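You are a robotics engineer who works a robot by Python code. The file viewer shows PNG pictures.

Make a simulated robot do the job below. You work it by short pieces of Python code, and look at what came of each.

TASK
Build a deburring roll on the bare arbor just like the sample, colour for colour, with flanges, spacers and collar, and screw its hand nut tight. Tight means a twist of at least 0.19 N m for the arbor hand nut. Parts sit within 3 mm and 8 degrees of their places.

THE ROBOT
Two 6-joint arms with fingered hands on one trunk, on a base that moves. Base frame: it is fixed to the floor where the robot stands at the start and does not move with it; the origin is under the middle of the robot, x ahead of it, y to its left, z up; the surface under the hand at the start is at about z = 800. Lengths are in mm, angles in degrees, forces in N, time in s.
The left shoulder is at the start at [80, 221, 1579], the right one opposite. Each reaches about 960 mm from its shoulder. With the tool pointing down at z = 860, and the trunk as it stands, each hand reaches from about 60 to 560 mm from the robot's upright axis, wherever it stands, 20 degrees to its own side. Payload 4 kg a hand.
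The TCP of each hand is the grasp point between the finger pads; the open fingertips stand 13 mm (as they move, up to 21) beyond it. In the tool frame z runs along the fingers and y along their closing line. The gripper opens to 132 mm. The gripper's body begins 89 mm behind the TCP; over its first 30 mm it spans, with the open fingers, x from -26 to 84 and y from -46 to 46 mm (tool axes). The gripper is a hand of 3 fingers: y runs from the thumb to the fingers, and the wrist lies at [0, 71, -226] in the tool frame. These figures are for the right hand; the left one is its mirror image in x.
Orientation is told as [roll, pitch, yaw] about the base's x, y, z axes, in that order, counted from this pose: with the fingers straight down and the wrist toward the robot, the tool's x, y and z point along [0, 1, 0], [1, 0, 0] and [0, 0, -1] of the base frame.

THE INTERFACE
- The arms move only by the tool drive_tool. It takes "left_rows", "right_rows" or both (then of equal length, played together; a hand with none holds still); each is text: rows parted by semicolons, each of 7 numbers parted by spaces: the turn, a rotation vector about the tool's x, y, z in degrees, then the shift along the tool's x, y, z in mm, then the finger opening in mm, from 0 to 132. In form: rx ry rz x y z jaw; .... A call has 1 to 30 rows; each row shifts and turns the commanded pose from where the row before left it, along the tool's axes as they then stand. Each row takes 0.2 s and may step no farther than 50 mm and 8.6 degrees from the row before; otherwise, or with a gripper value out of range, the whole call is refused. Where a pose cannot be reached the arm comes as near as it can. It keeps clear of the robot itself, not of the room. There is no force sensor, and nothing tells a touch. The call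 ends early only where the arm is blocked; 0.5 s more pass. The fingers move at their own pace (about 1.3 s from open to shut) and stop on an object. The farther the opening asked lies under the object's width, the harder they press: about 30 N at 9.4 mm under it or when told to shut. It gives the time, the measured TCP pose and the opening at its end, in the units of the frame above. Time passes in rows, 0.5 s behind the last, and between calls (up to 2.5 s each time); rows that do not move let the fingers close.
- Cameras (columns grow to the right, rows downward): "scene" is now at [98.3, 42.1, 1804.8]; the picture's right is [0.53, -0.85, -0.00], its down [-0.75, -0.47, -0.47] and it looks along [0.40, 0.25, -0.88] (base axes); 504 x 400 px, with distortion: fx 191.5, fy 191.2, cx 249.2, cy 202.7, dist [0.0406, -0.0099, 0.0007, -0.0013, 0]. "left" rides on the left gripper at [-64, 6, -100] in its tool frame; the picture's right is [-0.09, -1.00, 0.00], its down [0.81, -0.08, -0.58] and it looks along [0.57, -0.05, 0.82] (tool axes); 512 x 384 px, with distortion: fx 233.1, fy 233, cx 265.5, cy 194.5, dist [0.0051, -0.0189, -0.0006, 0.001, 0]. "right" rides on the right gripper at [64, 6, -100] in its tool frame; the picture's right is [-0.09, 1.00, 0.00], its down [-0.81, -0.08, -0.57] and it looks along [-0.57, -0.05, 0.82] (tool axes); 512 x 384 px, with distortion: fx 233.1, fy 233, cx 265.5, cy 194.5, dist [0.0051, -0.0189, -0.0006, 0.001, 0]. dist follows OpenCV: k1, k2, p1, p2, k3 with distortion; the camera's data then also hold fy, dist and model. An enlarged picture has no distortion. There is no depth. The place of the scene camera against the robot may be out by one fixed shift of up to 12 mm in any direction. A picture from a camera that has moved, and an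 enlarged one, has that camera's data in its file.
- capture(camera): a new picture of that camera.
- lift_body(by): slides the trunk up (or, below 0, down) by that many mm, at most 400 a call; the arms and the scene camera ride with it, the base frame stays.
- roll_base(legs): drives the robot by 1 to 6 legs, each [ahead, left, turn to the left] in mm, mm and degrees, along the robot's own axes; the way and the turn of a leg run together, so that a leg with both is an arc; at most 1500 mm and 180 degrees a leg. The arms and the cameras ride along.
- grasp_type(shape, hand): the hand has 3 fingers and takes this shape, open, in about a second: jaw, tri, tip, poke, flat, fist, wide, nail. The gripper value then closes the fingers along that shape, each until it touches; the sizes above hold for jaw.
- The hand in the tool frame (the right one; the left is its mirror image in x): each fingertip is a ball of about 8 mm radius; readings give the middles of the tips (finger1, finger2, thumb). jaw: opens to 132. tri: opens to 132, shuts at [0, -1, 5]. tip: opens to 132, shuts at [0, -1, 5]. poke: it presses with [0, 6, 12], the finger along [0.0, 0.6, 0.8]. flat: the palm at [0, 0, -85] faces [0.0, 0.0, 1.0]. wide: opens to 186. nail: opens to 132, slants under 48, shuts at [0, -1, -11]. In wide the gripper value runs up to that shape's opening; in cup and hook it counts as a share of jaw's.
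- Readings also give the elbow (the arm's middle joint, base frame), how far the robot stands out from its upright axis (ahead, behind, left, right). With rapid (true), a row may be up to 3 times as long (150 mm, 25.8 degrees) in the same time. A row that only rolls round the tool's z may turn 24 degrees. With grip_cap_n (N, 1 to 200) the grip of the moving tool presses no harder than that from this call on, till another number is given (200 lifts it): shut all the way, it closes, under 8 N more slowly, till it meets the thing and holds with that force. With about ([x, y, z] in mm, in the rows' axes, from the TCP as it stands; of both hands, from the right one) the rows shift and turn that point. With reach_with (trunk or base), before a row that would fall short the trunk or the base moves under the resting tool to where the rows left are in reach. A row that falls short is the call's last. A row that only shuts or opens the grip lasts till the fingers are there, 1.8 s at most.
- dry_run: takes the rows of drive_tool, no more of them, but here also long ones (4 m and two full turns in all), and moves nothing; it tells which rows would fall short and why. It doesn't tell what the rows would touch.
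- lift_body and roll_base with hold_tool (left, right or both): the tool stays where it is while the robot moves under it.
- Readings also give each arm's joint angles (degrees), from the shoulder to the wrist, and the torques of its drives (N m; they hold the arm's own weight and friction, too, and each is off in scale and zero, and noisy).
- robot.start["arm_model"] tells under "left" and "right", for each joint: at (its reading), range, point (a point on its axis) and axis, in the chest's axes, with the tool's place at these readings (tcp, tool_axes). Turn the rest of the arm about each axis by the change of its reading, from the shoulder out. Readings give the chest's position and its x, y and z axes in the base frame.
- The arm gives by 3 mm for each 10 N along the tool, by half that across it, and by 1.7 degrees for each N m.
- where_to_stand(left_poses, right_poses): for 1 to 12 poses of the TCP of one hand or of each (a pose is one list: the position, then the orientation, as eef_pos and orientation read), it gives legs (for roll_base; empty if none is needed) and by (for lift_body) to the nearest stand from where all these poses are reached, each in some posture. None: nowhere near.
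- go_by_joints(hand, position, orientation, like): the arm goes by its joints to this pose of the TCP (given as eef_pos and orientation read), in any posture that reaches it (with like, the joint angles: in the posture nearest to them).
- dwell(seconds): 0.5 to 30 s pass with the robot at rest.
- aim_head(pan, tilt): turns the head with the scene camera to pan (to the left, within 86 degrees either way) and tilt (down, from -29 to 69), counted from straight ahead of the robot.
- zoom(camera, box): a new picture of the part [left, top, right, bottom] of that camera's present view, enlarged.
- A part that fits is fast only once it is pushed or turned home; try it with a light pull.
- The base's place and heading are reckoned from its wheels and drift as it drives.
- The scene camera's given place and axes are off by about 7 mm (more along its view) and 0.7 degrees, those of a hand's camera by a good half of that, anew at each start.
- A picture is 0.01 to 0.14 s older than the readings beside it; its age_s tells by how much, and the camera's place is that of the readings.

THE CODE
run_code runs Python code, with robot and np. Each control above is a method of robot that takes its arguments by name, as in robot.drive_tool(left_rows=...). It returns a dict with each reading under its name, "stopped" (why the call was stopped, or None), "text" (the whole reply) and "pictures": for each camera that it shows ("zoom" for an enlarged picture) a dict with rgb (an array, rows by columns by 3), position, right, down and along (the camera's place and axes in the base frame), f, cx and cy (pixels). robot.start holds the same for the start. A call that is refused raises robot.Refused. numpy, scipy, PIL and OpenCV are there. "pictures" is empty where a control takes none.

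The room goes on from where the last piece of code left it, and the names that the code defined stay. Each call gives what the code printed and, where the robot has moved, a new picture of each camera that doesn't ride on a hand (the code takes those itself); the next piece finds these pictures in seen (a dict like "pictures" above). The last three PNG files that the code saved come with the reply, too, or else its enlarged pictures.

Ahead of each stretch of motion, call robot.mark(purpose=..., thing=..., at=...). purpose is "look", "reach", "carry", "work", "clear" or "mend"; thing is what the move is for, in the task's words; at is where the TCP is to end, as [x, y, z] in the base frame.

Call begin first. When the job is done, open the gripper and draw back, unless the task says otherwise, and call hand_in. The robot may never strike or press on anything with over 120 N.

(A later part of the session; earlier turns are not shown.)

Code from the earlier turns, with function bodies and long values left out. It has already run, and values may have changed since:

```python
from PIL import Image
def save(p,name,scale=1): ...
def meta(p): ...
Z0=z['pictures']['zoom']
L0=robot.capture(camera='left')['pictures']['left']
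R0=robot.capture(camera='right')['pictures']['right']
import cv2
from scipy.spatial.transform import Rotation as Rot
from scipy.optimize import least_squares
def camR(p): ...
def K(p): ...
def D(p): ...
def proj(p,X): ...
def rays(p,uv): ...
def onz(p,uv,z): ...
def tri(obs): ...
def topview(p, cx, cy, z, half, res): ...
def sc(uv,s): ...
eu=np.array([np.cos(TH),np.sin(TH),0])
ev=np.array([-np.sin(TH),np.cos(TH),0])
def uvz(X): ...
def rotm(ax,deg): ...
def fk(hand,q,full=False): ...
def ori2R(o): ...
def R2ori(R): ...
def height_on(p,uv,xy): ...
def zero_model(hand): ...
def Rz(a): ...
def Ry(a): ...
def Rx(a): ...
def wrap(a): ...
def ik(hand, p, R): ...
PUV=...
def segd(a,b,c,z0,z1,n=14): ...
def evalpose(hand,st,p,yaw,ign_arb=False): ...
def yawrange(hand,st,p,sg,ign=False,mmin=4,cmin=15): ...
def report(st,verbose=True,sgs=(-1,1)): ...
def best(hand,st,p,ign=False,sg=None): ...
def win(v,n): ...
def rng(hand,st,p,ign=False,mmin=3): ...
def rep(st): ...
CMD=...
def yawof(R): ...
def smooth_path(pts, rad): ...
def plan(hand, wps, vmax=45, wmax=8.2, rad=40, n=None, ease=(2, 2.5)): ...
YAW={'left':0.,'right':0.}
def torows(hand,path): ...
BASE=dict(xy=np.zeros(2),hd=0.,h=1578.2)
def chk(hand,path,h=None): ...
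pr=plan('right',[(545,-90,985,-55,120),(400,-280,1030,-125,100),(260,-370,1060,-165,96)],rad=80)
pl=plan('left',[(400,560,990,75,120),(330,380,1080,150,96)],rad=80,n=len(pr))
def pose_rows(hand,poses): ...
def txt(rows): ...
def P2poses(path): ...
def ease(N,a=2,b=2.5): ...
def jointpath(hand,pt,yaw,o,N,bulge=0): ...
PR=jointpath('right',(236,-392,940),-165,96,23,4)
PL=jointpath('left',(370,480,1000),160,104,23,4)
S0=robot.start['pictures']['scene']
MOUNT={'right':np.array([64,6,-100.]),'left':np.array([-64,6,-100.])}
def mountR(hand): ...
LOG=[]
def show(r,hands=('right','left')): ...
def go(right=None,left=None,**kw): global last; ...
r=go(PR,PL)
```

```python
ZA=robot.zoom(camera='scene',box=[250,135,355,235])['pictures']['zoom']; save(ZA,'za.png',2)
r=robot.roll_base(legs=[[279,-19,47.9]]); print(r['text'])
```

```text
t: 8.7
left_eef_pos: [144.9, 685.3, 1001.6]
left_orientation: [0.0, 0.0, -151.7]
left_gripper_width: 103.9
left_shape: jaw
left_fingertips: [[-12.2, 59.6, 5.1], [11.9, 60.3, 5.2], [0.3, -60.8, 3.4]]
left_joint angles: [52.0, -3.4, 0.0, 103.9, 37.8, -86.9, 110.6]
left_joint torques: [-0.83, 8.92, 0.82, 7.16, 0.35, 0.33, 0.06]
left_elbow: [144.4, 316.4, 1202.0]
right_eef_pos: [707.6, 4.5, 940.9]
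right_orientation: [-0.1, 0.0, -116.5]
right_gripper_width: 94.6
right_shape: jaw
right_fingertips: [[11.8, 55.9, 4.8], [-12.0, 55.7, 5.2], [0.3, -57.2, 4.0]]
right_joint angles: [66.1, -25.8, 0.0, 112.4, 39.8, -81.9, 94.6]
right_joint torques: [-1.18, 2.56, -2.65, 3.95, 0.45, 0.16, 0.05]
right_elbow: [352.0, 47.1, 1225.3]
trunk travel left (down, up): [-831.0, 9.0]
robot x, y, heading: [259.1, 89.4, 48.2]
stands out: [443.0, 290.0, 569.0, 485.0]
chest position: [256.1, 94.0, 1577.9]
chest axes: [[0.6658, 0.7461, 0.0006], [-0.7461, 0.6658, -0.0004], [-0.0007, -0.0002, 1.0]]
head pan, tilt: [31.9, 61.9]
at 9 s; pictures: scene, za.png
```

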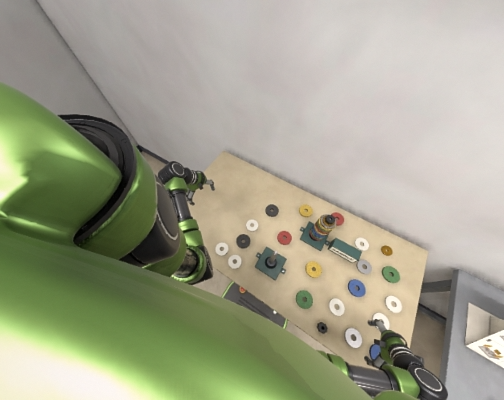

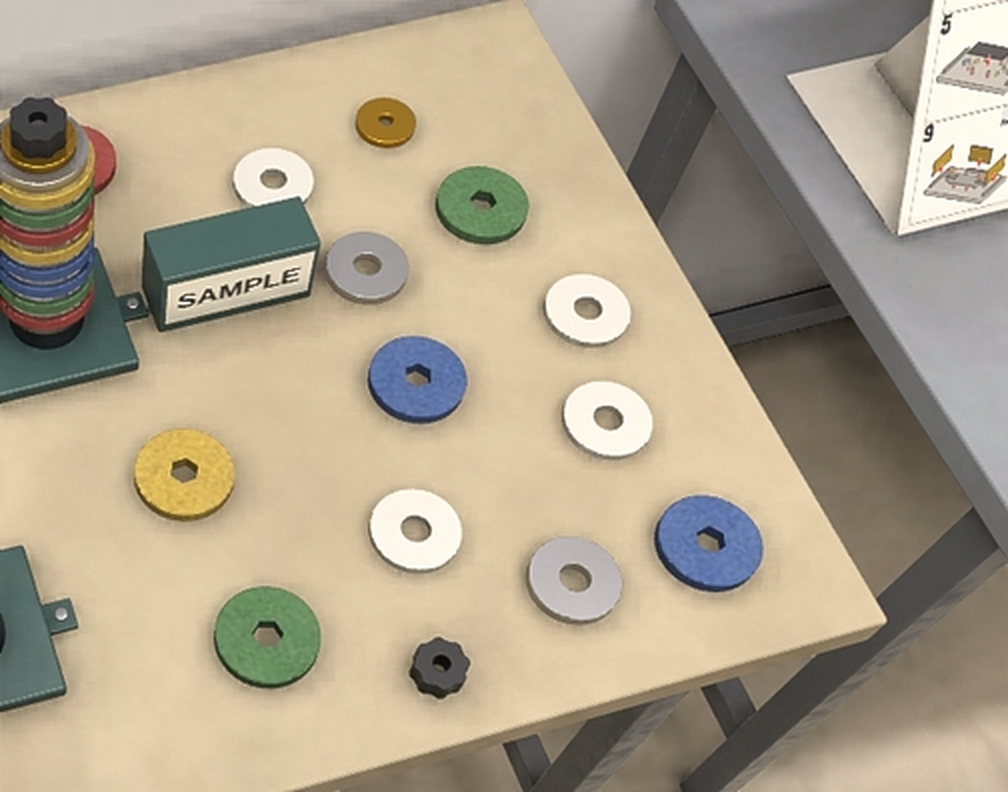

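```python
BASE['xy']=np.array([259.1,89.4])+Rz(48.3)[:2,:2]@[-3,0]; BASE['hd']=48.25
MR={h:mountR(h) for h in MOUNT}
def tcp_from_cam(hand,c):
    R=camR(c)@np.eye(3); Rt=R.T@MR[hand].T; return np.array(c['position'])-Rt@MOUNT[hand],Rt
robot.mark(purpose='look',thing='arbor and parts',at=[707,4,940])
r=robot.aim_head(pan=-8,tilt=62); last=r
S1=robot.capture(camera='scene')['pictures']['scene']; print(meta(S1))
R1=robot.capture(camera='right')['pictures']['right']; save(R1,'r1.png',2)
L1=robot.capture(camera='left')['pictures']['left']; save(L1,'l1.png',2)
for h,c in(('right',R1),('left',L1)):
    p,R=tcp_from_cam(h,c); print(h,p,R2ori(R),r[h+'_eef_pos'],r[h+'_orientation'])
def zbox(p,X,half):
    uv=proj(p,X)[0]; W,H=p['rgb'].shape[1],p['rgb'].shape[0]; hx,hy=half*W/H,half
    l=int(round(np.clip(uv[0]-hx,0,W-2*hx))); t=int(round(np.clip(uv[1]-hy,0,H-2*hy)))
    return [l,t,int(l+2*hx),int(t+2*hy)]
def W3(u,v,z): return u*eu+v*ev+np.array([0,0,z])
ZB=robot.zoom(camera='scene',box=zbox(S1,W3(700,-230,810),72))['pictures']['zoom']; save(ZB,'zb.png',2.5)
```

```text
{'position': array([ 334.7,  165.2, 1804.9]), 'right': array([ 0.65, -0.76,  0.  ]), 'down': array([-0.67, -0.57, -0.47]), 'along': array([ 0.36,  0.3 , -0.88]), 'f': 191.5, 'cx': 249.2, 'cy': 202.7, 'fy': 191.2, 'dist': array([ 0.04, -0.01,  0.  , -0.  ,  0.  ]), 'model': 'radial', 'age_s': 0.033}
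right [708.29   6.21 940.  ] [  -0.01   -0.15 -116.71] [706.5, 5.7, 939.4] [-0.1, -0.1, -116.5]
left [ 145.29  686.96 1002.04] [   0.22   -0.13 -151.84] [145.3, 687.0, 1001.2] [0.0, -0.1, -151.7]
at 10 s; pictures: scene, r1.png, l1.png, zb.png
```

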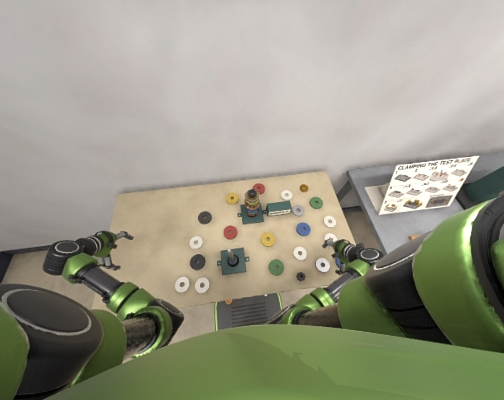

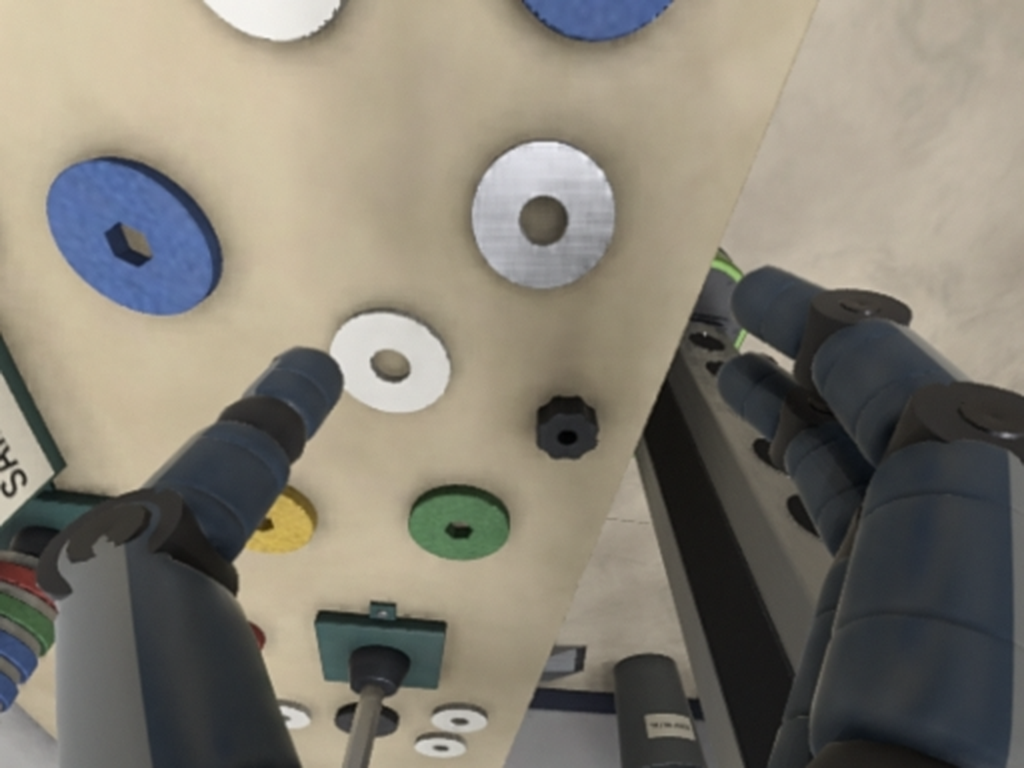

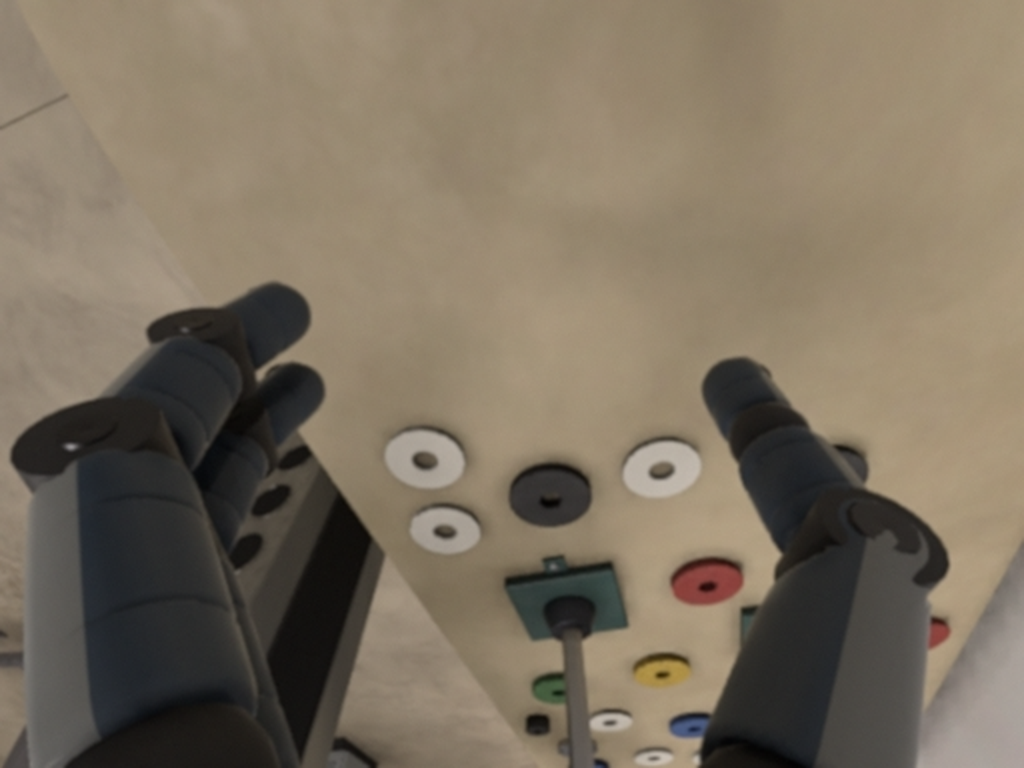

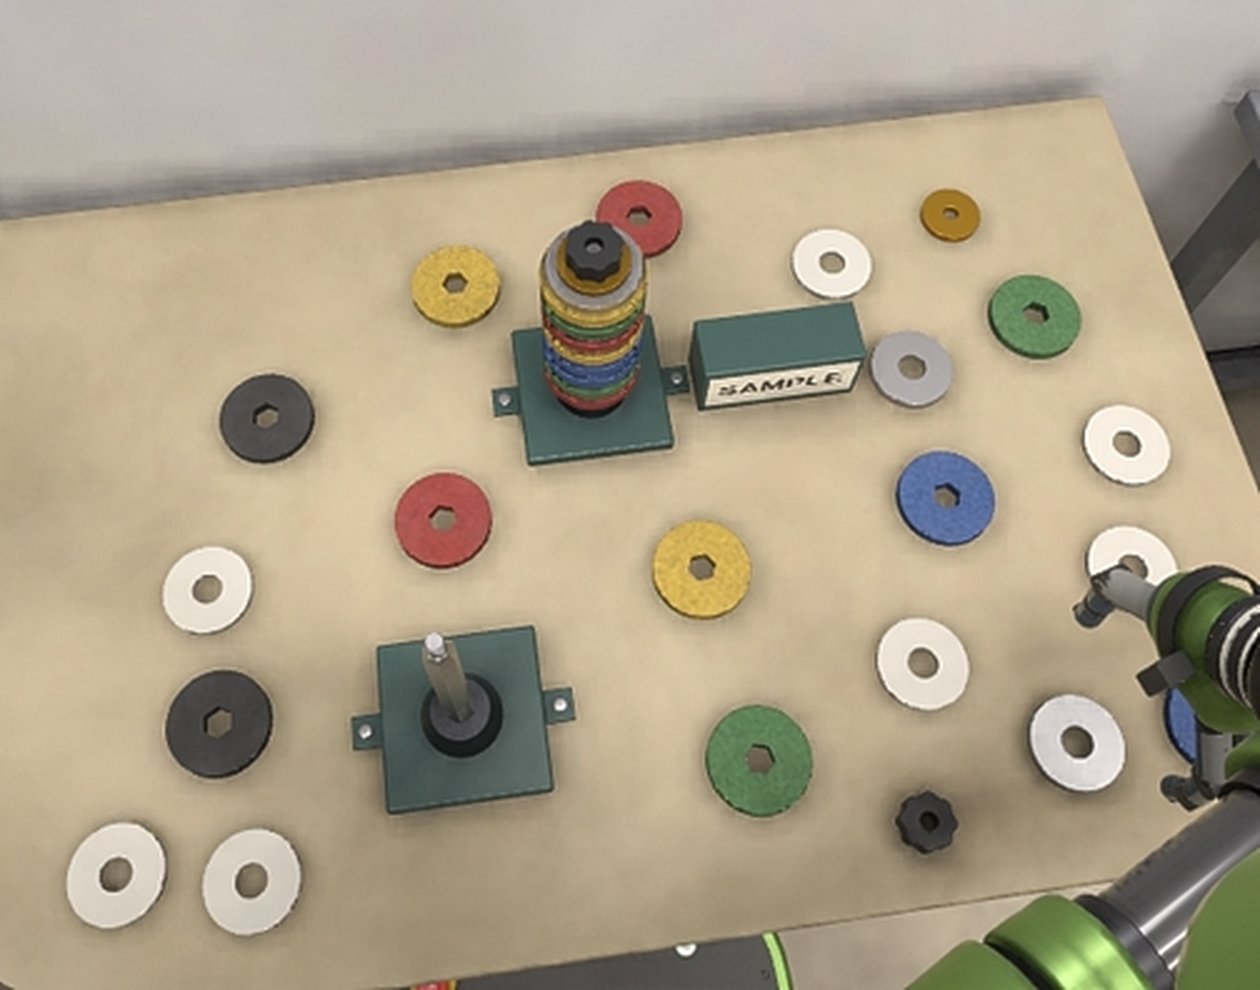

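```python
from scipy.ndimage import map_coordinates, gaussian_filter, gaussian_filter1d
def sample(img,uv):
    return np.stack([map_coordinates(img[...,k],[uv[:,1],uv[:,0]],order=1,mode='nearest') for k in range(3)],1)
def edgepts(p,c,r,band=4.,n=90,inward=False,e1=np.array([1.,0,0]),e2=np.array([0,1.,0]),frac=0.4,shape=None,thr=0):
    img=gaussian_filter(p['rgb'].astype(float),(0.8,0.8,0)); H,W=img.shape[:2]
    a=np.arange(n)*2*np.pi/n; m=161; s=np.linspace(-band,band,m)*(-1 if inward else 1)
    rr=(r*(shape(a) if shape else np.ones(n)))[:,None]+s[None]
    dirs=np.cos(a)[:,None]*e1+np.sin(a)[:,None]*e2
    X=np.array(c)+dirs[:,None,:]*rr[...,None]; uv=proj(p,X).reshape(n,m,2)
    ok=(uv[...,0].min(1)>1)&(uv[...,0].max(1)<W-2)&(uv[...,1].min(1)>1)&(uv[...,1].max(1)<H-2)
    v=sample(img,uv.reshape(-1,2)).reshape(n,m,3); out=[]
    for i in range(n):
        if not ok[i]: continue
        ppx=np.linalg.norm(uv[i,-1]-uv[i,0])/(m-1)
        g=np.linalg.norm(gaussian_filter1d(v[i],max(0.6/ppx,1),axis=0,order=1),axis=1)/ppx
        pk=[j for j in range(2,m-2) if g[j]>=g[j-1] and g[j]>g[j+1] and g[j]>frac*g.max() and g[j]>thr]
        if pk: out.append(np.r_[X[i,pk[0]],uv[i,pk[0]]])
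    return np.array(out)
def fitcircle(p,c,r,band=4.,inward=False,fixr=False,it=3,frac=0.4,tol=None):
    c=np.array(c,float)
    for k in range(it):
        E=edgepts(p,c,r,band if k==0 else max(band/2,1.5),inward=inward,frac=frac)
        if len(E)<12: return None
        pix=np.linalg.norm(c-p['position'])/p['f']; t=tol or max(0.15,0.5*pix)
        f=lambda x: np.hypot(E[:,0]-x[0],E[:,1]-x[1])-(r if fixr else x[2])
        x=least_squares(f,[c[0],c[1],r],loss='soft_l1',f_scale=t).x
        x=least_squares(f,x,loss='cauchy',f_scale=t).x; c[:2]=x[:2]; r=r if fixr else x[2]
    res=f(x); good=np.abs(res)<2.5*t
    return dict(c=c,r=r,n=int(good.sum()),rms=float(np.sqrt(np.mean(res[good]**2))) if good.any() else 9,uv=E[good,3:],bad=E[~good,3:])
KIND=lambda k: 'sp' if k[:2]=='sp' else 'fl' if k[:2]=='fl' else k if k in('collar','nut') else 'disc'
RAD=dict(sp=34.,fl=34.,disc=38.,collar=25.,nut=20.); THK=dict(sp=8.,fl=8.,disc=12.,collar=8.,nut=22.)
ZT=800.
px=dict(sp5=(116,874),sp4=(251,881),blk1=(218,722),sp7=(207,588),blk2=(266,417),redA=(443,518),yellowA=(456,283),redB=(639,216),sp3=(831,262),collar=(950,213),greenB=(1035,314),flA=(911,367),sp2=(1127,443),blueA=(946,496),yellowB=(702,568),sp1=(922,662),greenA=(759,758),flB=(1077,742),nut=(928,821),sp6=(1132,568))
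POS={k:onz(ZB,sc(v,2.5),ZT+THK[KIND(k)])[0] for k,v in px.items()}
POS['blueB']=POS['flB']+W3(4,-107,4)
def zoomat(cam,p,X,rad):
    d=np.linalg.norm(np.array(X)-p['position']); uv=proj(p,np.array(X)+rad*np.array([[1,0,0],[-1,0,0],[0,1,0],[0,-1,0],[.7,.7,0],[-.7,.7,0],[.7,-.7,0],[-.7,-.7,0]]))
    W,H=p['rgb'].shape[1],p['rgb'].shape[0]
    half=max(np.ptp(uv[:,1])/2,np.ptp(uv[:,0])/2*H/W,8)*1.05; half=min(half,H/2-1)
    return robot.zoom(camera=cam,box=zbox(p,X,half))['pictures']['zoom']
def overlay(p,fits,s=1):
    im=cv2.resize(p['rgb'],None,fx=s,fy=s,interpolation=cv2.INTER_CUBIC)
    for f in fits:
        if f is None: continue
        for q in f['uv']: cv2.circle(im,tuple(np.round((q+.5)*s-.5).astype(int).tolist()),1,(255,0,255),-1)
        for q in f['bad']: cv2.circle(im,tuple(np.round((q+.5)*s-.5).astype(int).tolist()),2,(0,255,255),-1)
    return im
def montage(ims,name,cols=4,size=(360,280)):
    ims=[cv2.resize(i,size,interpolation=cv2.INTER_AREA) for i in ims]
    while len(ims)%cols: ims.append(np.zeros_like(ims[0]))
    Image.fromarray(np.vstack([np.hstack(ims[i:i+cols]) for i in range(0,len(ims),cols)])).save(name)
SZ={}; ims=[]
for k in px:
    SZ[k]=zoomat('scene',S1,POS[k],55)
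    if k=='nut': continue
    f=fitcircle(SZ[k],POS[k],RAD[KIND(k)]); print(k,uvz(f['c'])[0],round(f['r'],2),f['n'],round(f['rms'],2)); ims.append(overlay(SZ[k],[f])); POS[k]=f['c']
montage(ims,'m.png',5,(300,236))
```

```text
sp5 [477.42 166.48 808.  ] 33.8 90 0.07
sp4 [460.78  72.9  808.  ] 33.8 90 0.08
blk1 [570.25  93.47 812.  ] 39.05 54 0.23
sp7 [673.33 102.52 808.  ] 33.8 90 0.07
blk2 [811.06  53.68 812.  ] 38.02 83 0.1
redA [704.92 -81.84 812.  ] 38.02 71 0.1
yellowA [ 913.61 -110.81  812.  ] 37.73 84 0.14
redB [ 961.04 -278.82  812.  ] 37.58 61 0.24
sp3 [ 893.97 -438.17  808.  ] 33.93 90 0.1
collar [ 929.61 -554.52  808.  ] 26.08 78 0.12
greenB [ 819.51 -597.79  812.  ] 38.18 78 0.1
flA [ 786.25 -481.83  808.  ] 33.74 79 0.2
sp2 [ 695.83 -637.6   808.  ] 33.96 90 0.09
blueA [ 670.47 -479.41  812.  ] 38.08 78 0.1
yellowB [ 638.24 -276.47  812.  ] 37.67 89 0.13
sp1 [ 545.59 -428.27  808.  ] 33.89 90 0.08
greenA [ 492.8  -292.77  812.  ] 37.63 70 0.17
flB [ 475.02 -525.36  808.  ] 33.67 90 0.1
sp6 [ 595.46 -608.21  808.  ] 33.82 53 0.11
at 10 s; pictures: m.png
```

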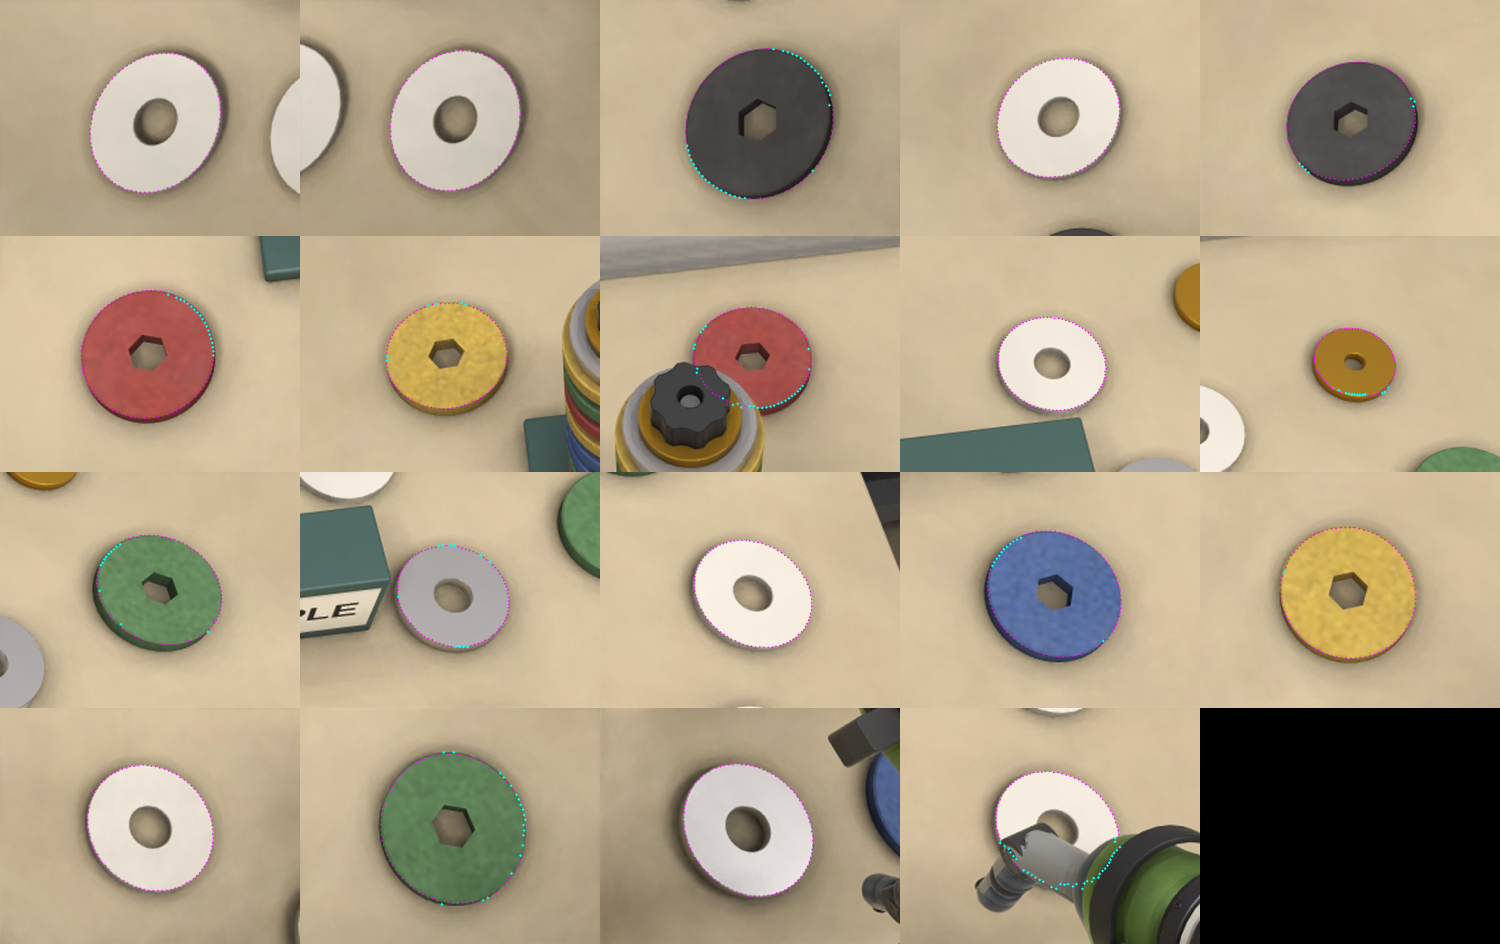

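```python
RAD['collar']=26.
OBS=[]  # (view id, camera, pic meta, part, fit)
VIEW={}
def observe(cam,p,keys,vid,zoom=True,pos=None,band=8,zoomfrom=None):
    ims=[]; VIEW[vid]=(cam,meta(p))
    for k in keys:
        X=(pos or POS)[k]; z=zoomat(cam,p,X,RAD[KIND(k)]+16) if zoom else (zoomfrom[k] if zoomfrom else p)
        f=fitcircle(z,X,RAD[KIND(k)],band=band,it=4)
        if f is None: print(k,'none'); continue
        print(vid,k,'d',(f['c']-X)[:2],'r',round(f['r'],2),f['n'],round(f['rms'],2)); ims.append(overlay(z,[f]))
        OBS.append(dict(v=vid,k=k,p=meta(z),f=f))
    return ims
_=observe('scene',S1,[k for k in px if k not in('nut','blk1','redB','sp6')],'S1',zoom=False,zoomfrom=SZ,band=3)
ims=observe('right',R1,['flB','blueA','sp1','greenA','sp4','sp5'],'R1',band=10)
ims+=observe('left',L1,['sp4','sp5','sp7','redA','yellowB','sp1'],'L1',band=10)
montage(ims,'m.png',4)
```

```text
S1 sp5 d [-0. -0.] r 33.8 90 0.07
S1 sp4 d [ 0. -0.] r 33.8 90 0.08
S1 sp7 d [-0.  0.] r 33.8 90 0.07
S1 blk2 d [-0. -0.] r 38.02 84 0.1
S1 redA d [-0. -0.] r 38.02 72 0.12
S1 yellowA d [0. 0.] r 37.73 84 0.14
S1 sp3 d [-0. -0.] r 33.93 90 0.1
S1 collar d [-0.04 -0.02] r 26.11 87 0.14
S1 greenB d [-0. -0.] r 38.17 79 0.1
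S1 flA d [0. 0.] r 33.73 80 0.21
S1 sp2 d [ 0. -0.] r 33.96 90 0.09
S1 blueA d [ 0. -0.] r 38.08 78 0.1
S1 yellowB d [-0. -0.] r 37.67 89 0.13
S1 sp1 d [0. 0.] r 33.89 90 0.08
S1 greenA d [ 0.02 -0.02] r 37.62 69 0.17
S1 flB d [-0.  0.] r 33.67 90 0.1
R1 flB d [-2.97  1.41] r 34.49 89 0.1
R1 blueA d [0.13 3.79] r 38.69 84 0.07
R1 sp1 d [-1.9   2.76] r 34.48 72 0.09
R1 greenA d [-3.22  3.45] r 38.62 70 0.12
R1 sp4 d [-8.82  7.04] r 34.69 70 0.17
R1 sp5 d [  9.01 -10.06] r 23.59 28 0.23
L1 sp4 d [1.23 3.63] r 15.27 22 0.17
L1 sp5 d [-1.71  4.37] r 16.33 17 0.17
L1 sp7 d [ -7.28 -10.24] r 33.9 73 0.13
L1 redA d [ -6.06 -10.8 ] r 37.78 55 0.16
L1 yellowB d [ -2.17 -13.47] r 38.0 59 0.16
L1 sp1 d [-12.41   6.66] r 27.51 23 0.19
at 10 s; pictures: m.png
```

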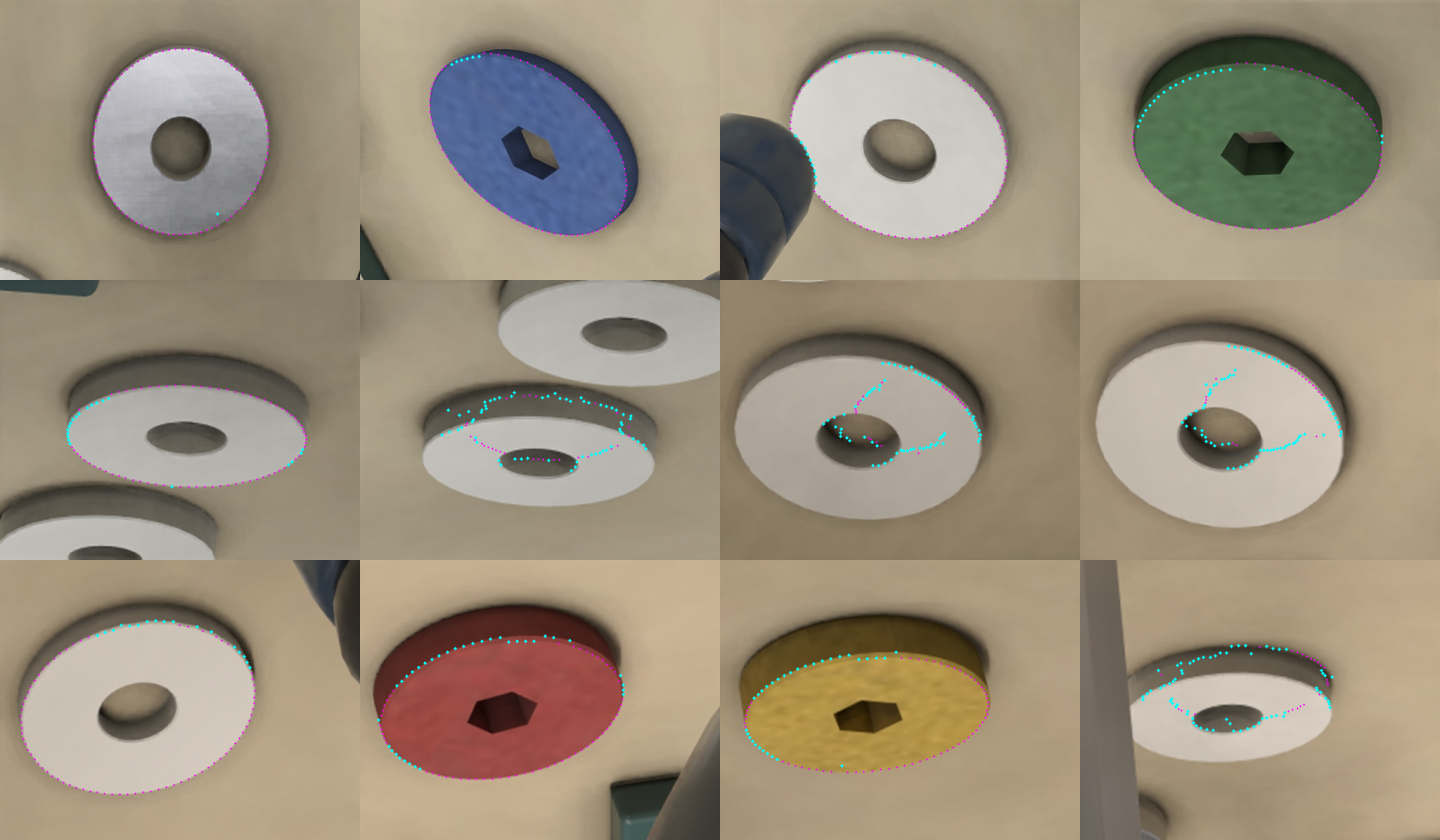

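```python
OBS=[o for o in OBS if abs(o['f']['r']-RAD[KIND(o['k'])])<1.5]
ims=observe('left',L1,['sp4','sp5'],'L1',pos={k:POS[k]+[-8,-10,0] for k in POS},band=7)
ims+=observe('right',R1,['sp5'],'R1',pos={k:POS[k]+[-10,9,0] for k in POS},band=7)
print([ (l[1]['right_fingertips'],l[1]['left_fingertips']) for l in LOG], last['right_fingertips'])
TZ={}
for h,p in(('right',R1),('left',L1)):
    T,R=tcp_from_cam(h,p)
    for i,t in enumerate(last[h+'_fingertips']):
        X=T+R@np.array(t); z=zoomat(h,p,X,20); TZ[h,i]=(z,X); im=z['rgb'].copy()
        d=X-z['position']; d/=np.linalg.norm(d); a=np.cross(d,[0,0,1]); a/=np.linalg.norm(a); b=np.cross(d,a)
        for q in proj(z,[X+8*(np.cos(t)*a+np.sin(t)*b) for t in np.linspace(0,6.28,40)]): cv2.circle(im,(int(q[0]),int(q[1])),2,(255,0,255),-1)
        ims.append(im)
montage(ims,'m.png',3,(480,360))
```

```text
L1 sp4 d [ 1.81 -4.2 ] r 34.16 83 0.13
L1 sp5 d [ 0.72 -2.78] r 34.12 80 0.12
R1 sp5 d [-1.08  0.59] r 33.96 62 0.13
[([[11.8, 55.9, 4.8], [-12.0, 55.7, 5.2], [0.3, -57.2, 4.0]], [[-12.2, 59.6, 5.1], [11.9, 60.3, 5.2], [0.3, -60.8, 3.4]])] [[11.8, 55.9, 4.8], [-12.0, 55.7, 5.2], [0.3, -57.2, 4.0]]
at 10 s; pictures: m.png
```

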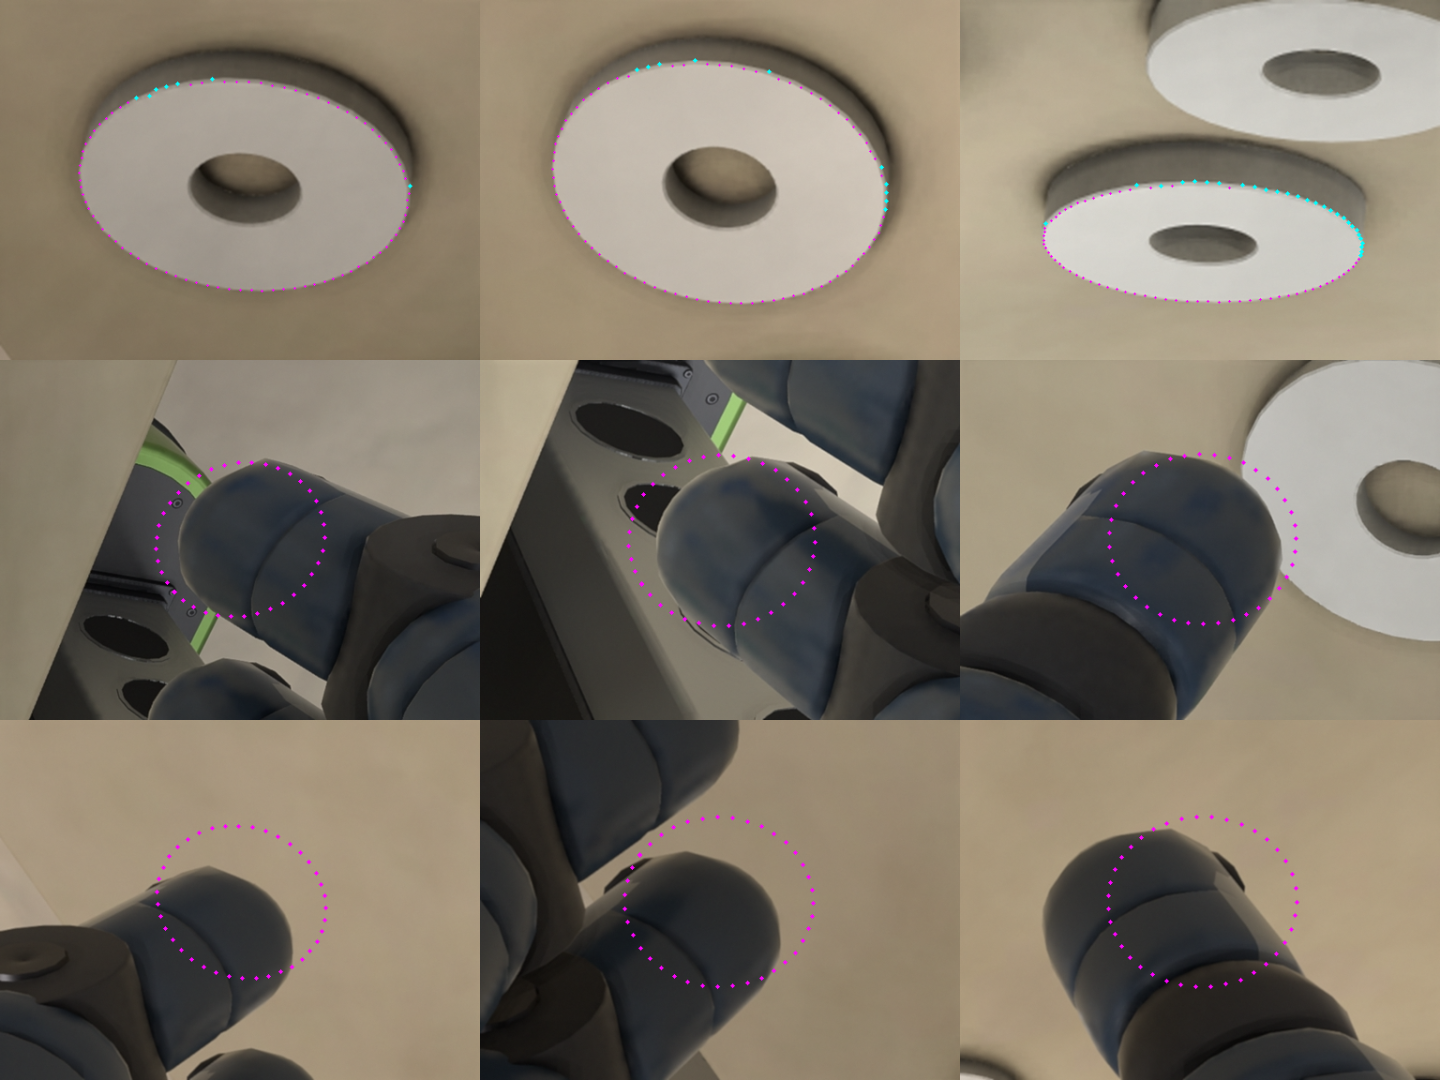

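```python
TIPOBS=[]
def tipfit(h,z,X,T,R,i,t):
    d=X-z['position']; d/=np.linalg.norm(d)
    fd=R@np.array([0,-np.sign(t[1])*0.75,0.6]); a=fd-d*(fd@d); a/=np.linalg.norm(a); b=np.cross(d,a)
    c=X.copy()
    for band in(5.5,2.5,1.5):
        E=edgepts(z,c,8,band=band,n=72,e1=a,e2=b,frac=0.8); rel=E[:,:3]-c; ang=np.degrees(np.arctan2(rel@b,rel@a)); E=E[np.abs(ang)<75]
        P=np.c_[(E[:,:3]-X)@a,(E[:,:3]-X)@b]
        x=least_squares(lambda x:np.hypot(*(P-x).T)-8,[(c-X)@a,(c-X)@b],loss='cauchy',f_scale=0.3).x; c=X+x[0]*a+x[1]*b
    xr=least_squares(lambda x:np.hypot(*(P-x[:2]).T)-x[2],[*x,8],loss='cauchy',f_scale=0.3).x
    dirn=R.T@(c-z['position']); dirn/=np.linalg.norm(dirn)
    print(h,i,x,xr,R.T@(c-X)); TIPOBS.append((h,dirn,np.array(t,float)))
    return overlay(z,[dict(uv=E[:,3:],bad=proj(z,[c]))])
ims=[]
for h,p in(('right',R1),('left',L1)):
    T,R=tcp_from_cam(h,p); w=(np.mean([last[h+'_fingertips'][0][1],last[h+'_fingertips'][1][1]])-last[h+'_fingertips'][2][1])/2
    nom=[[12*(1 if h=='right' else -1),w-.5,5],[-12*(1 if h=='right' else -1),w-.5,5],[0,-w-.5,4]]
    for i in range(3): ims.append(tipfit(h,*TZ[h,i],T,R,i,nom[i]))
montage(ims,'m.png',3,(480,360))
P0={k:W3(*v,ZT+THK[KIND(k)]) for k,v in PUV.items()}; P0['blk2']=np.array([499,641,812.])
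_=observe('scene',Z0,['sp4','sp5','redA','yellowA','yellowB','greenA','sp1','blueA','greenB','collar'],'S0',zoom=False,pos=P0,band=6)
_=observe('scene',ZA,['sp6','sp2','flB','blueB','sp1','blueA'],'SA',zoom=False,pos=P0,band=6)
_=observe('right',R0,['flB'],'R0',zoom=False,pos=P0,band=6)
_=observe('left',L0,['sp7','yellowA','blk2'],'L0',zoom=False,pos=P0,band=7)
```

```text
right 0 [-2.31  0.36] [-2.72  0.31  8.35] [ 0.12  2.13 -0.95]
right 1 [-2.54  0.11] [-2.99  0.05  8.37] [-0.18  2.24 -1.19]
right 2 [-1.59  0.12] [-3.13  0.19  9.34] [-0.19 -1.3  -0.91]
left 0 [-4.48  3.51] [-4.21  3.53  7.78] [ 3.54  3.02 -3.28]
left 1 [-3.86  2.33] [-3.71  2.34  7.88] [ 2.3   2.51 -2.96]
left 2 [ 4.72 -4.06] [ 3.47 -4.15  9.09] [3.4  5.08 1.17]
S0 sp4 d [-0.5   0.44] r 33.64 90 0.14
S0 sp5 d [-0.07  0.54] r 33.59 90 0.11
S0 redA d [-1.19 -1.41] r 37.89 90 0.61
S0 yellowA d [-3.13 -3.11] r 37.98 90 0.33
S0 yellowB d [-2.24 -1.38] r 37.62 90 0.38
S0 greenA d [-1.39 -1.22] r 37.77 90 0.56
S0 sp1 d [-0.13 -0.6 ] r 33.86 90 0.14
S0 blueA d [-1.87 -1.04] r 37.92 90 0.39
S0 greenB d [-3.2  -1.29] r 38.05 90 0.47
S0 collar d [-1.36 -1.07] r 26.38 90 0.47
SA sp6 d [ 5.46 -1.35] r 36.18 85 0.97
SA sp2 d [-0.45 -0.02] r 33.97 90 0.21
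SA flB d [ 5.06 -4.33] r 33.65 90 0.57
SA blueB d [ 2.66 -7.85] r 37.99 90 0.38
SA sp1 d [-0.2  -0.71] r 33.83 90 0.16
SA blueA d [-2.19 -1.31] r 38.05 90 0.45
R0 flB d [-0.92 -0.61] r 34.13 90 0.15
L0 sp7 d [0.32 0.65] r 33.61 90 0.13
L0 yellowA d [-6.19  0.6 ] r 38.05 90 0.43
L0 blk2 d [-0.86 -2.5 ] r 38.79 90 0.56
at 10 s; pictures: m.png
```

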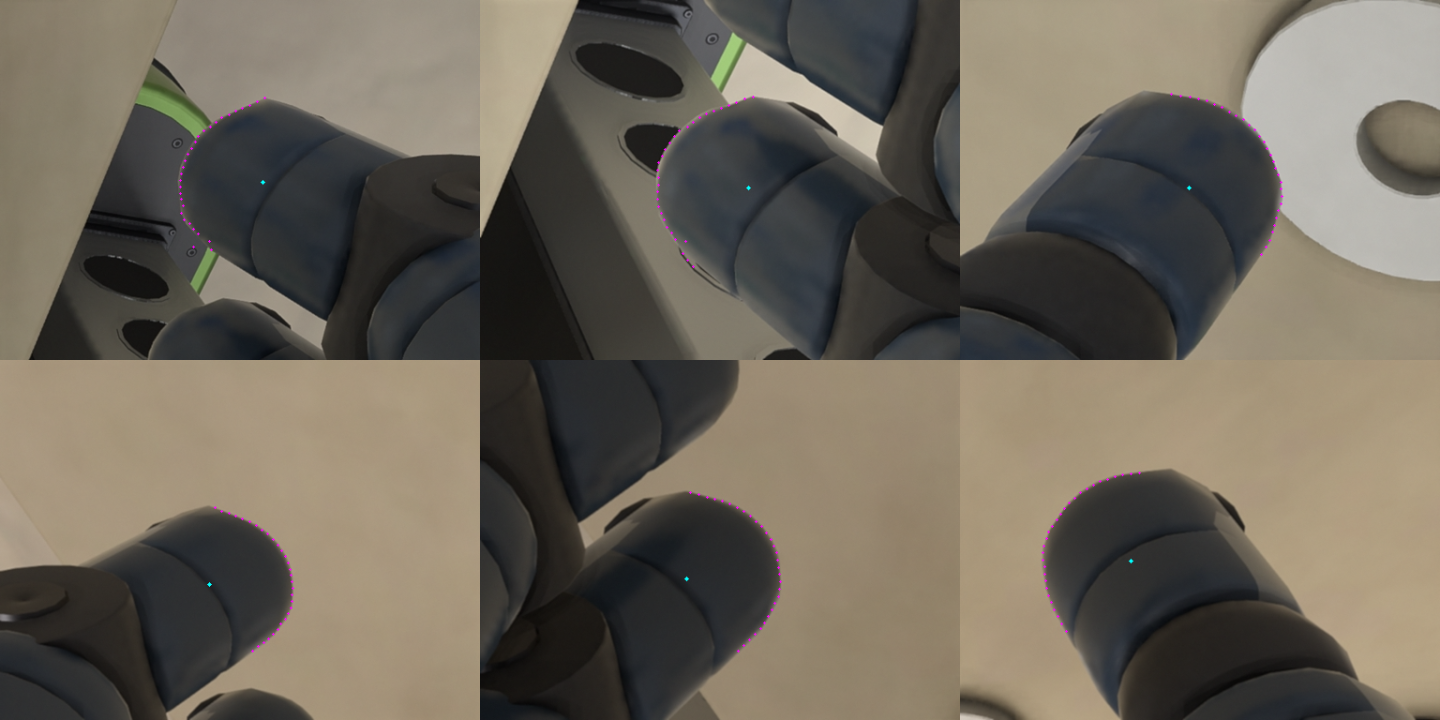

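```python
OBS=[o for o in OBS if not(o['v']=='SA' and o['k']=='sp6')]
OLD={'S0','SA','R0','L0'}
def corr(p,e,pre=None):
    # e: shift(3) and turn(3, deg) in the camera's own axes
    R=camR(p); q=dict(p); Rn=Rot.from_rotvec(np.radians(e[3:])).as_matrix().T@R; o=np.array(p['position'])+R.T@e[:3]
    if pre is not None:
        Q=Rot.from_rotvec(np.radians(pre[3:])).as_matrix(); Rn=Rn@Q.T; o=o+pre[:3]
    q['position']=o; q['right'],q['down'],q['along']=Rn; return q
CAL={c:np.zeros(6) for c in('scene','right','left')}
def camrays(o):
    if 'n_' not in o:
        uv=o['f']['uv']; uv=uv[np.linspace(0,len(uv)-1,min(24,len(uv))).astype(int)]; o['n_']=rays(o['p'],uv)@camR(o['p']).T
    return o['n_']
def bundle(ztprior=(800,6),verbose=True):
    global ZT
    views=sorted({o['v'] for o in OBS}); keys=sorted({o['k'] for o in OBS}); cams=['scene','right','left']
    iv={v:28+6*i for i,v in enumerate(views)}; k0=28+6*len(views); ik_={k:k0+2*i for i,k in enumerate(keys)}
    x0=np.zeros(k0+2*len(keys))
    for i,c in enumerate(cams): x0[6*i:6*i+6]=CAL[c]
    x0[21]=ZT
    for k in keys: x0[ik_[k]:ik_[k]+2]=POS[k][:2]
    def res(x,det=False):
        out=[];dd=[]; CP={}
        for v in views:
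            cam,m=VIEW[v]; p=corr(m,x[6*cams.index(cam):6*cams.index(cam)+6],x[iv[v]:iv[v]+6]); o=p['position']; R=np.array([p['right'],p['down'],p['along']])
            if v in OLD: Q=Rz(x[20]); o=Q@o+[x[18],x[19],0]; R=R@Q.T
            CP[v]=(o,R)
        for ob in OBS:
            o,R=CP[ob['v']]; d=camrays(ob)@R; kd=KIND(ob['k']); z=x[21]+THK[kd]+(x[22] if kd=='disc' else x[26] if kd=='collar' else x[27] if kd=='fl' else 0)
            X=o+d*((z-o[2])/d[:,2])[:,None]; c=x[ik_[ob['k']]:ik_[ob['k']]+2]
            e=np.hypot(X[:,0]-c[0],X[:,1]-c[1])-RAD[kd]-(x[23] if kd=='disc' else x[24])
            s=max(0.15,ob['f']['rms'])*(3.5 if kd in('disc','collar') else 2)*(1.5 if ob['v'] in OLD else 1)/np.sqrt(np.abs(d[:,2]).mean()); out.append(e/s); dd.append((ob['v'],ob['k'],round(e.mean(),2),round(np.sqrt((e**2).mean()),2)))
        for h,dn,t in TIPOBS:
            e=x[6*cams.index(h):6*cams.index(h)+6]; o=MOUNT[h]+MR[h]@e[:3]; d=MR[h]@Rot.from_rotvec(np.radians(e[3:])).as_matrix()@MR[h].T@dn
            tt=t+np.array([0,np.sign(t[1])*0.8,-0.6])*(x[25]-(1 if t[1]<0 else 0))-o; out.append((tt-d*(tt@d))/1.0); dd.append((h,'tip',(tt-d*(tt@d)).round(1)))
        out+=[x[0:6]/[6,6,9,.5,.5,.5],x[6:12]/[2.5,2.5,3,.3,.3,.3],x[12:18]/[2.5,2.5,3,.3,.3,.3],x[18:21]/[6,6,.6],[(x[21]-ztprior[0])/ztprior[1],x[22]/.5,x[23]/.2,x[24]/.2,x[25]/2,x[26]/2,x[27]/.5]]
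        for v in views: out.append(x[iv[v]:iv[v]+6]/[.5,.5,.5,.08,.08,.08])
        return dd if det else np.concatenate(out)
    s=least_squares(res,x0,loss='soft_l1',x_scale='jac'); x=s.x; sd=np.sqrt(np.diag(np.linalg.pinv(s.jac.T@s.jac)))
    for i,c in enumerate(cams): CAL[c]=x[6*i:6*i+6].copy(); print(c,CAL[c],'sd',sd[6*i:6*i+6])
    print('odo',x[18:21],'zt',x[21].round(2),sd[21].round(2),'others',x[22:28],'cost',s.cost); ZT=x[21]
    for k in keys: POS[k]=np.r_[x[ik_[k]:ik_[k]+2],ZT+THK[KIND(k)]]
    if verbose:
        for v in views: print(v,x[iv[v]:iv[v]+6])
        print([d for d in res(x,True) if d[1]=='tip' or d[3]>0.3])
    return x
x=bundle()
for k in POS: print(k,POS[k],uvz(POS[k])[0,:2])
```

```text
scene [ 2.53  0.42  1.83 -0.25 -0.32 -0.25] sd [1.53 1.6  1.54 0.09 0.09 0.08]
right [-0.89 -0.61  5.04 -0.01  0.47 -0.02] sd [0.64 0.68 1.21 0.08 0.11 0.1 ]
left [ 3.52 -2.49 -0.53  0.31  0.42  0.17] sd [0.64 0.72 1.15 0.09 0.1  0.08]
odo [ 4.61  1.21 -0.15] zt 799.13 1.17 others [-0.19 -0.23 -0.3  -0.12  0.39  2.04] cost 93.57486643361524
L0 [-0.09  0.12  0.17  0.02  0.03 -0.01]
L1 [ 0.06  0.1  -0.38  0.03  0.02  0.02]
R0 [ 0.04 -0.2   0.25 -0.03 -0.02 -0.01]
R1 [-0.03 -0.01 -0.07 -0.   -0.01  0.02]
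S0 [ 0.09  0.05 -0.08 -0.02  0.01  0.03]
S1 [-0.05 -0.1   0.05  0.01 -0.01 -0.01]
SA [-0.01  0.02  0.02  0.01  0.01 -0.01]
[('S1', 'greenA', np.float64(-0.24), np.float64(0.35)), ('R1', 'sp4', np.float64(0.27), np.float64(0.38)), ('L1', 'redA', np.float64(-0.22), np.float64(0.42)), ('L1', 'yellowB', np.float64(-0.24), np.float64(0.48)), ('S0', 'redA', np.float64(-0.04), np.float64(0.6)), ('S0', 'yellowA', np.float64(0.0), np.float64(0.79)), ('S0', 'yellowB', np.float64(-0.33), np.float64(0.64)), ('S0', 'greenA', np.float64(-0.15), np.float64(0.86)), ('S0', 'blueA', np.float64(-0.1), np.float64(0.43)), ('S0', 'greenB', np.float64(0.08), np.float64(0.56)), ('S0', 'collar', np.float64(0.43), np.float64(0.87)), ('SA', 'flB', np.float64(-0.23), np.float64(0.52)), ('SA', 'blueB', np.float64(-0.04), np.float64(0.38)), ('SA', 'blueA', np.float64(-0.07), np.float64(0.45)), ('L0', 'yellowA', np.float64(-0.11), np.float64(0.45)), ('L0', 'blk2', np.float64(0.78), np.float64(1.21)), ('right', 'tip', array([ 0.5, -0.3,  0.4])), ('right', 'tip', array([-0. , -0.4,  0.2])), ('right', 'tip', array([0.3, 0.3, 0.4])), ('left', 'tip', array([-0.9,  0.5,  0.2])), ('left', 'tip', array([ 0.1,  0.4, -0.3])), ('left', 'tip', array([ 0.1, -0.4, -0.3]))]
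sp5 [192.41 462.5  807.13] [471.87 168.13]
sp4 [251.06 387.59 807.13] [455.77  74.37]
blk1 [313.8  485.23 812.  ] [570.25  93.47]
sp7 [370.71 565.53 807.13] [667.96 105.25]
blk2 [498.72 635.14 811.13] [805.52  57.18]
redA [528.68 465.95 811.13] [700.31 -78.66]
yellowA [689.13 601.54 811.13] [ 908.53 -106.44]
redB [852.11 524.65 812.  ] [ 961.04 -278.82]
sp3 [918.46 368.84 807.13] [ 890.19 -432.64]
collar [1027.8   317.78  807.13] [ 925.8  -547.94]
greenB [987.37 207.46 811.13] [ 816.93 -592.09]
flA [878.2  259.62 807.13] [ 782.23 -476.18]
sp2 [934.77  89.25 807.13] [ 694.02 -632.53]
blueA [801.06 175.36 811.13] [ 668.   -475.63]
yellowB [629.06 286.59 811.13] [ 634.86 -273.5 ]
sp1 [680.08 116.83 807.13] [ 543.37 -425.33]
greenA [544.59 167.86 811.13] [ 490.16 -290.68]
flB [704.25   0.14 807.13] [ 473.17 -521.61]
nut [588.09  54.12 822.  ] [ 435.13 -399.31]
sp6 [850.55  32.58 808.  ] [ 595.46 -608.21]
blueB [784.59 -71.61 811.13] [ 473.98 -629.33]
at 10 s; pictures: none, as the robot has not moved
```

```python
THK.update(fl=10.,collar=10.)
def cal(cam,p): return corr(p,CAL[cam])
CMD['right']=[np.array([707.5,5.5,940.1]),ori2R([0,0,-116.6]),96.]; YAW['right']=-116.6
CMD['left']=[np.array([145.2,686.5,1001.6]),ori2R([0,0,208.25]),104.]; YAW['left']=208.25
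def yr(hand,p,h=None,mmin=4):
    ys=np.arange(-200,20,2.) if hand=='right' else np.arange(60,290,2.)
    c=chk(hand,[np.r_[p,y,0] for y in ys],h); ok=c[:,-1]>=mmin; out=[]
    for y,o,q in zip(ys,ok,c):
        if o and (q[9]>0)==(hand=='right' or True):
            if out and y-out[-1][1]<=2: out[-1][1]=int(y)
            else: out.append([int(y),int(y)])
    return out
AX=np.array([427.5,351.0])
for h in('right','left'): print(h,yr(h,[*AX,1060]),yr(h,[*AX,955]))
for k in POS: print(k,yr('right',[*POS[k][:2],813]),yr('left',[*POS[k][:2],813]))
GOFF=np.array([0,0.9,0])
def tcp_for(c,yaw,z,off=None):
    p=np.array([c[0],c[1],0.])-ori2R([0,0,yaw])@(GOFF if off is None else off); p[2]=z; return p
def safe(**paths):
    ok=True
    for h,P in paths.items():
        m=chk(h,P); print(h,'rows',len(P),'min margin',np.nanmin(m[:,-1]).round(1),'nan',int(np.isnan(m[:,-1]).sum()))
    n=max(len(P) for P in paths.values())
    a={h+'_rows':txt(pose_rows(h,(P2poses(P)+[P2poses(P)[-1]]*n)[:min(n,30)])) for h,P in paths.items()}
    t=robot.dry_run(**a)['text']
    if 'every row is in reach' not in t: print(t); ok=False
    return ok
def run(check=True,**kw):
    paths={h:kw.pop(h) for h in('right','left') if h in kw}
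    if check and not safe(**paths): raise RuntimeError('not in reach')
    r=go(**{h:P2poses(P) for h,P in paths.items()},**kw); show(r,tuple(paths)); return r
p=tcp_for(POS['flB'],-112,813.8)
robot.mark(purpose='reach',thing='flange',at=p.tolist())
r=run(right=plan('right',[(p[0],p[1],860,-112,88),(*p,-112,88)],vmax=35,ease=(2,4)))
print(r['right_fingertips'])
R2=robot.capture(camera='right')['pictures']['right']; save(R2,'r2.png',2); T,R=tcp_from_cam('right',R2); print(T,R2ori(R))
```

```text
right [[-72, 4]] [[-74, 18]]
left [[106, 182]] [[84, 184]]
sp5 [] [[76, 250]]
sp4 [[-54, 18]] [[60, 218]]
blk1 [[-66, -22]] [[60, 224]]
sp7 [] [[60, 224]]
blk2 [] [[156, 218]]
redA [[-90, -12]] [[74, 198]]
yellowA [] []
redB [] []
sp3 [] []
collar [] []
greenB [] []
flA [[-142, -70]] []
sp2 [[-164, -82]] []
blueA [[-146, 18]] []
yellowB [[-112, 18]] [[106, 174]]
sp1 [[-146, 18]] []
greenA [[-108, 18]] [[60, 156]]
flB [[-176, 0]] []
nut [[-152, 18]] [[94, 146]]
sp6 [[-170, 4]] []
blueB [[-188, -14]] []
right rows 7 min margin 35.4 nan 0
t 11.9 stopped None chest [257.8, 95.2, 1578.2] base [259.3, 89.5, 48.1]
right pos [703.6   1.4 813.5] ori [-0.3, -0.3, -112.0] w 88.4 | meas-cmd [-0.99  0.42 -0.3 ] q [67.6, -18.7, 0.0, 85.2, 42.7, -70.6, 76.6]
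[[12.3, 52.6, 4.4], [-11.9, 52.3, 4.6], [-0.3, -53.0, 3.5]]
[705.28   1.07 814.34] [  -0.14   -0.2  -112.26]
at 12 s; pictures: scene, r2.png
```

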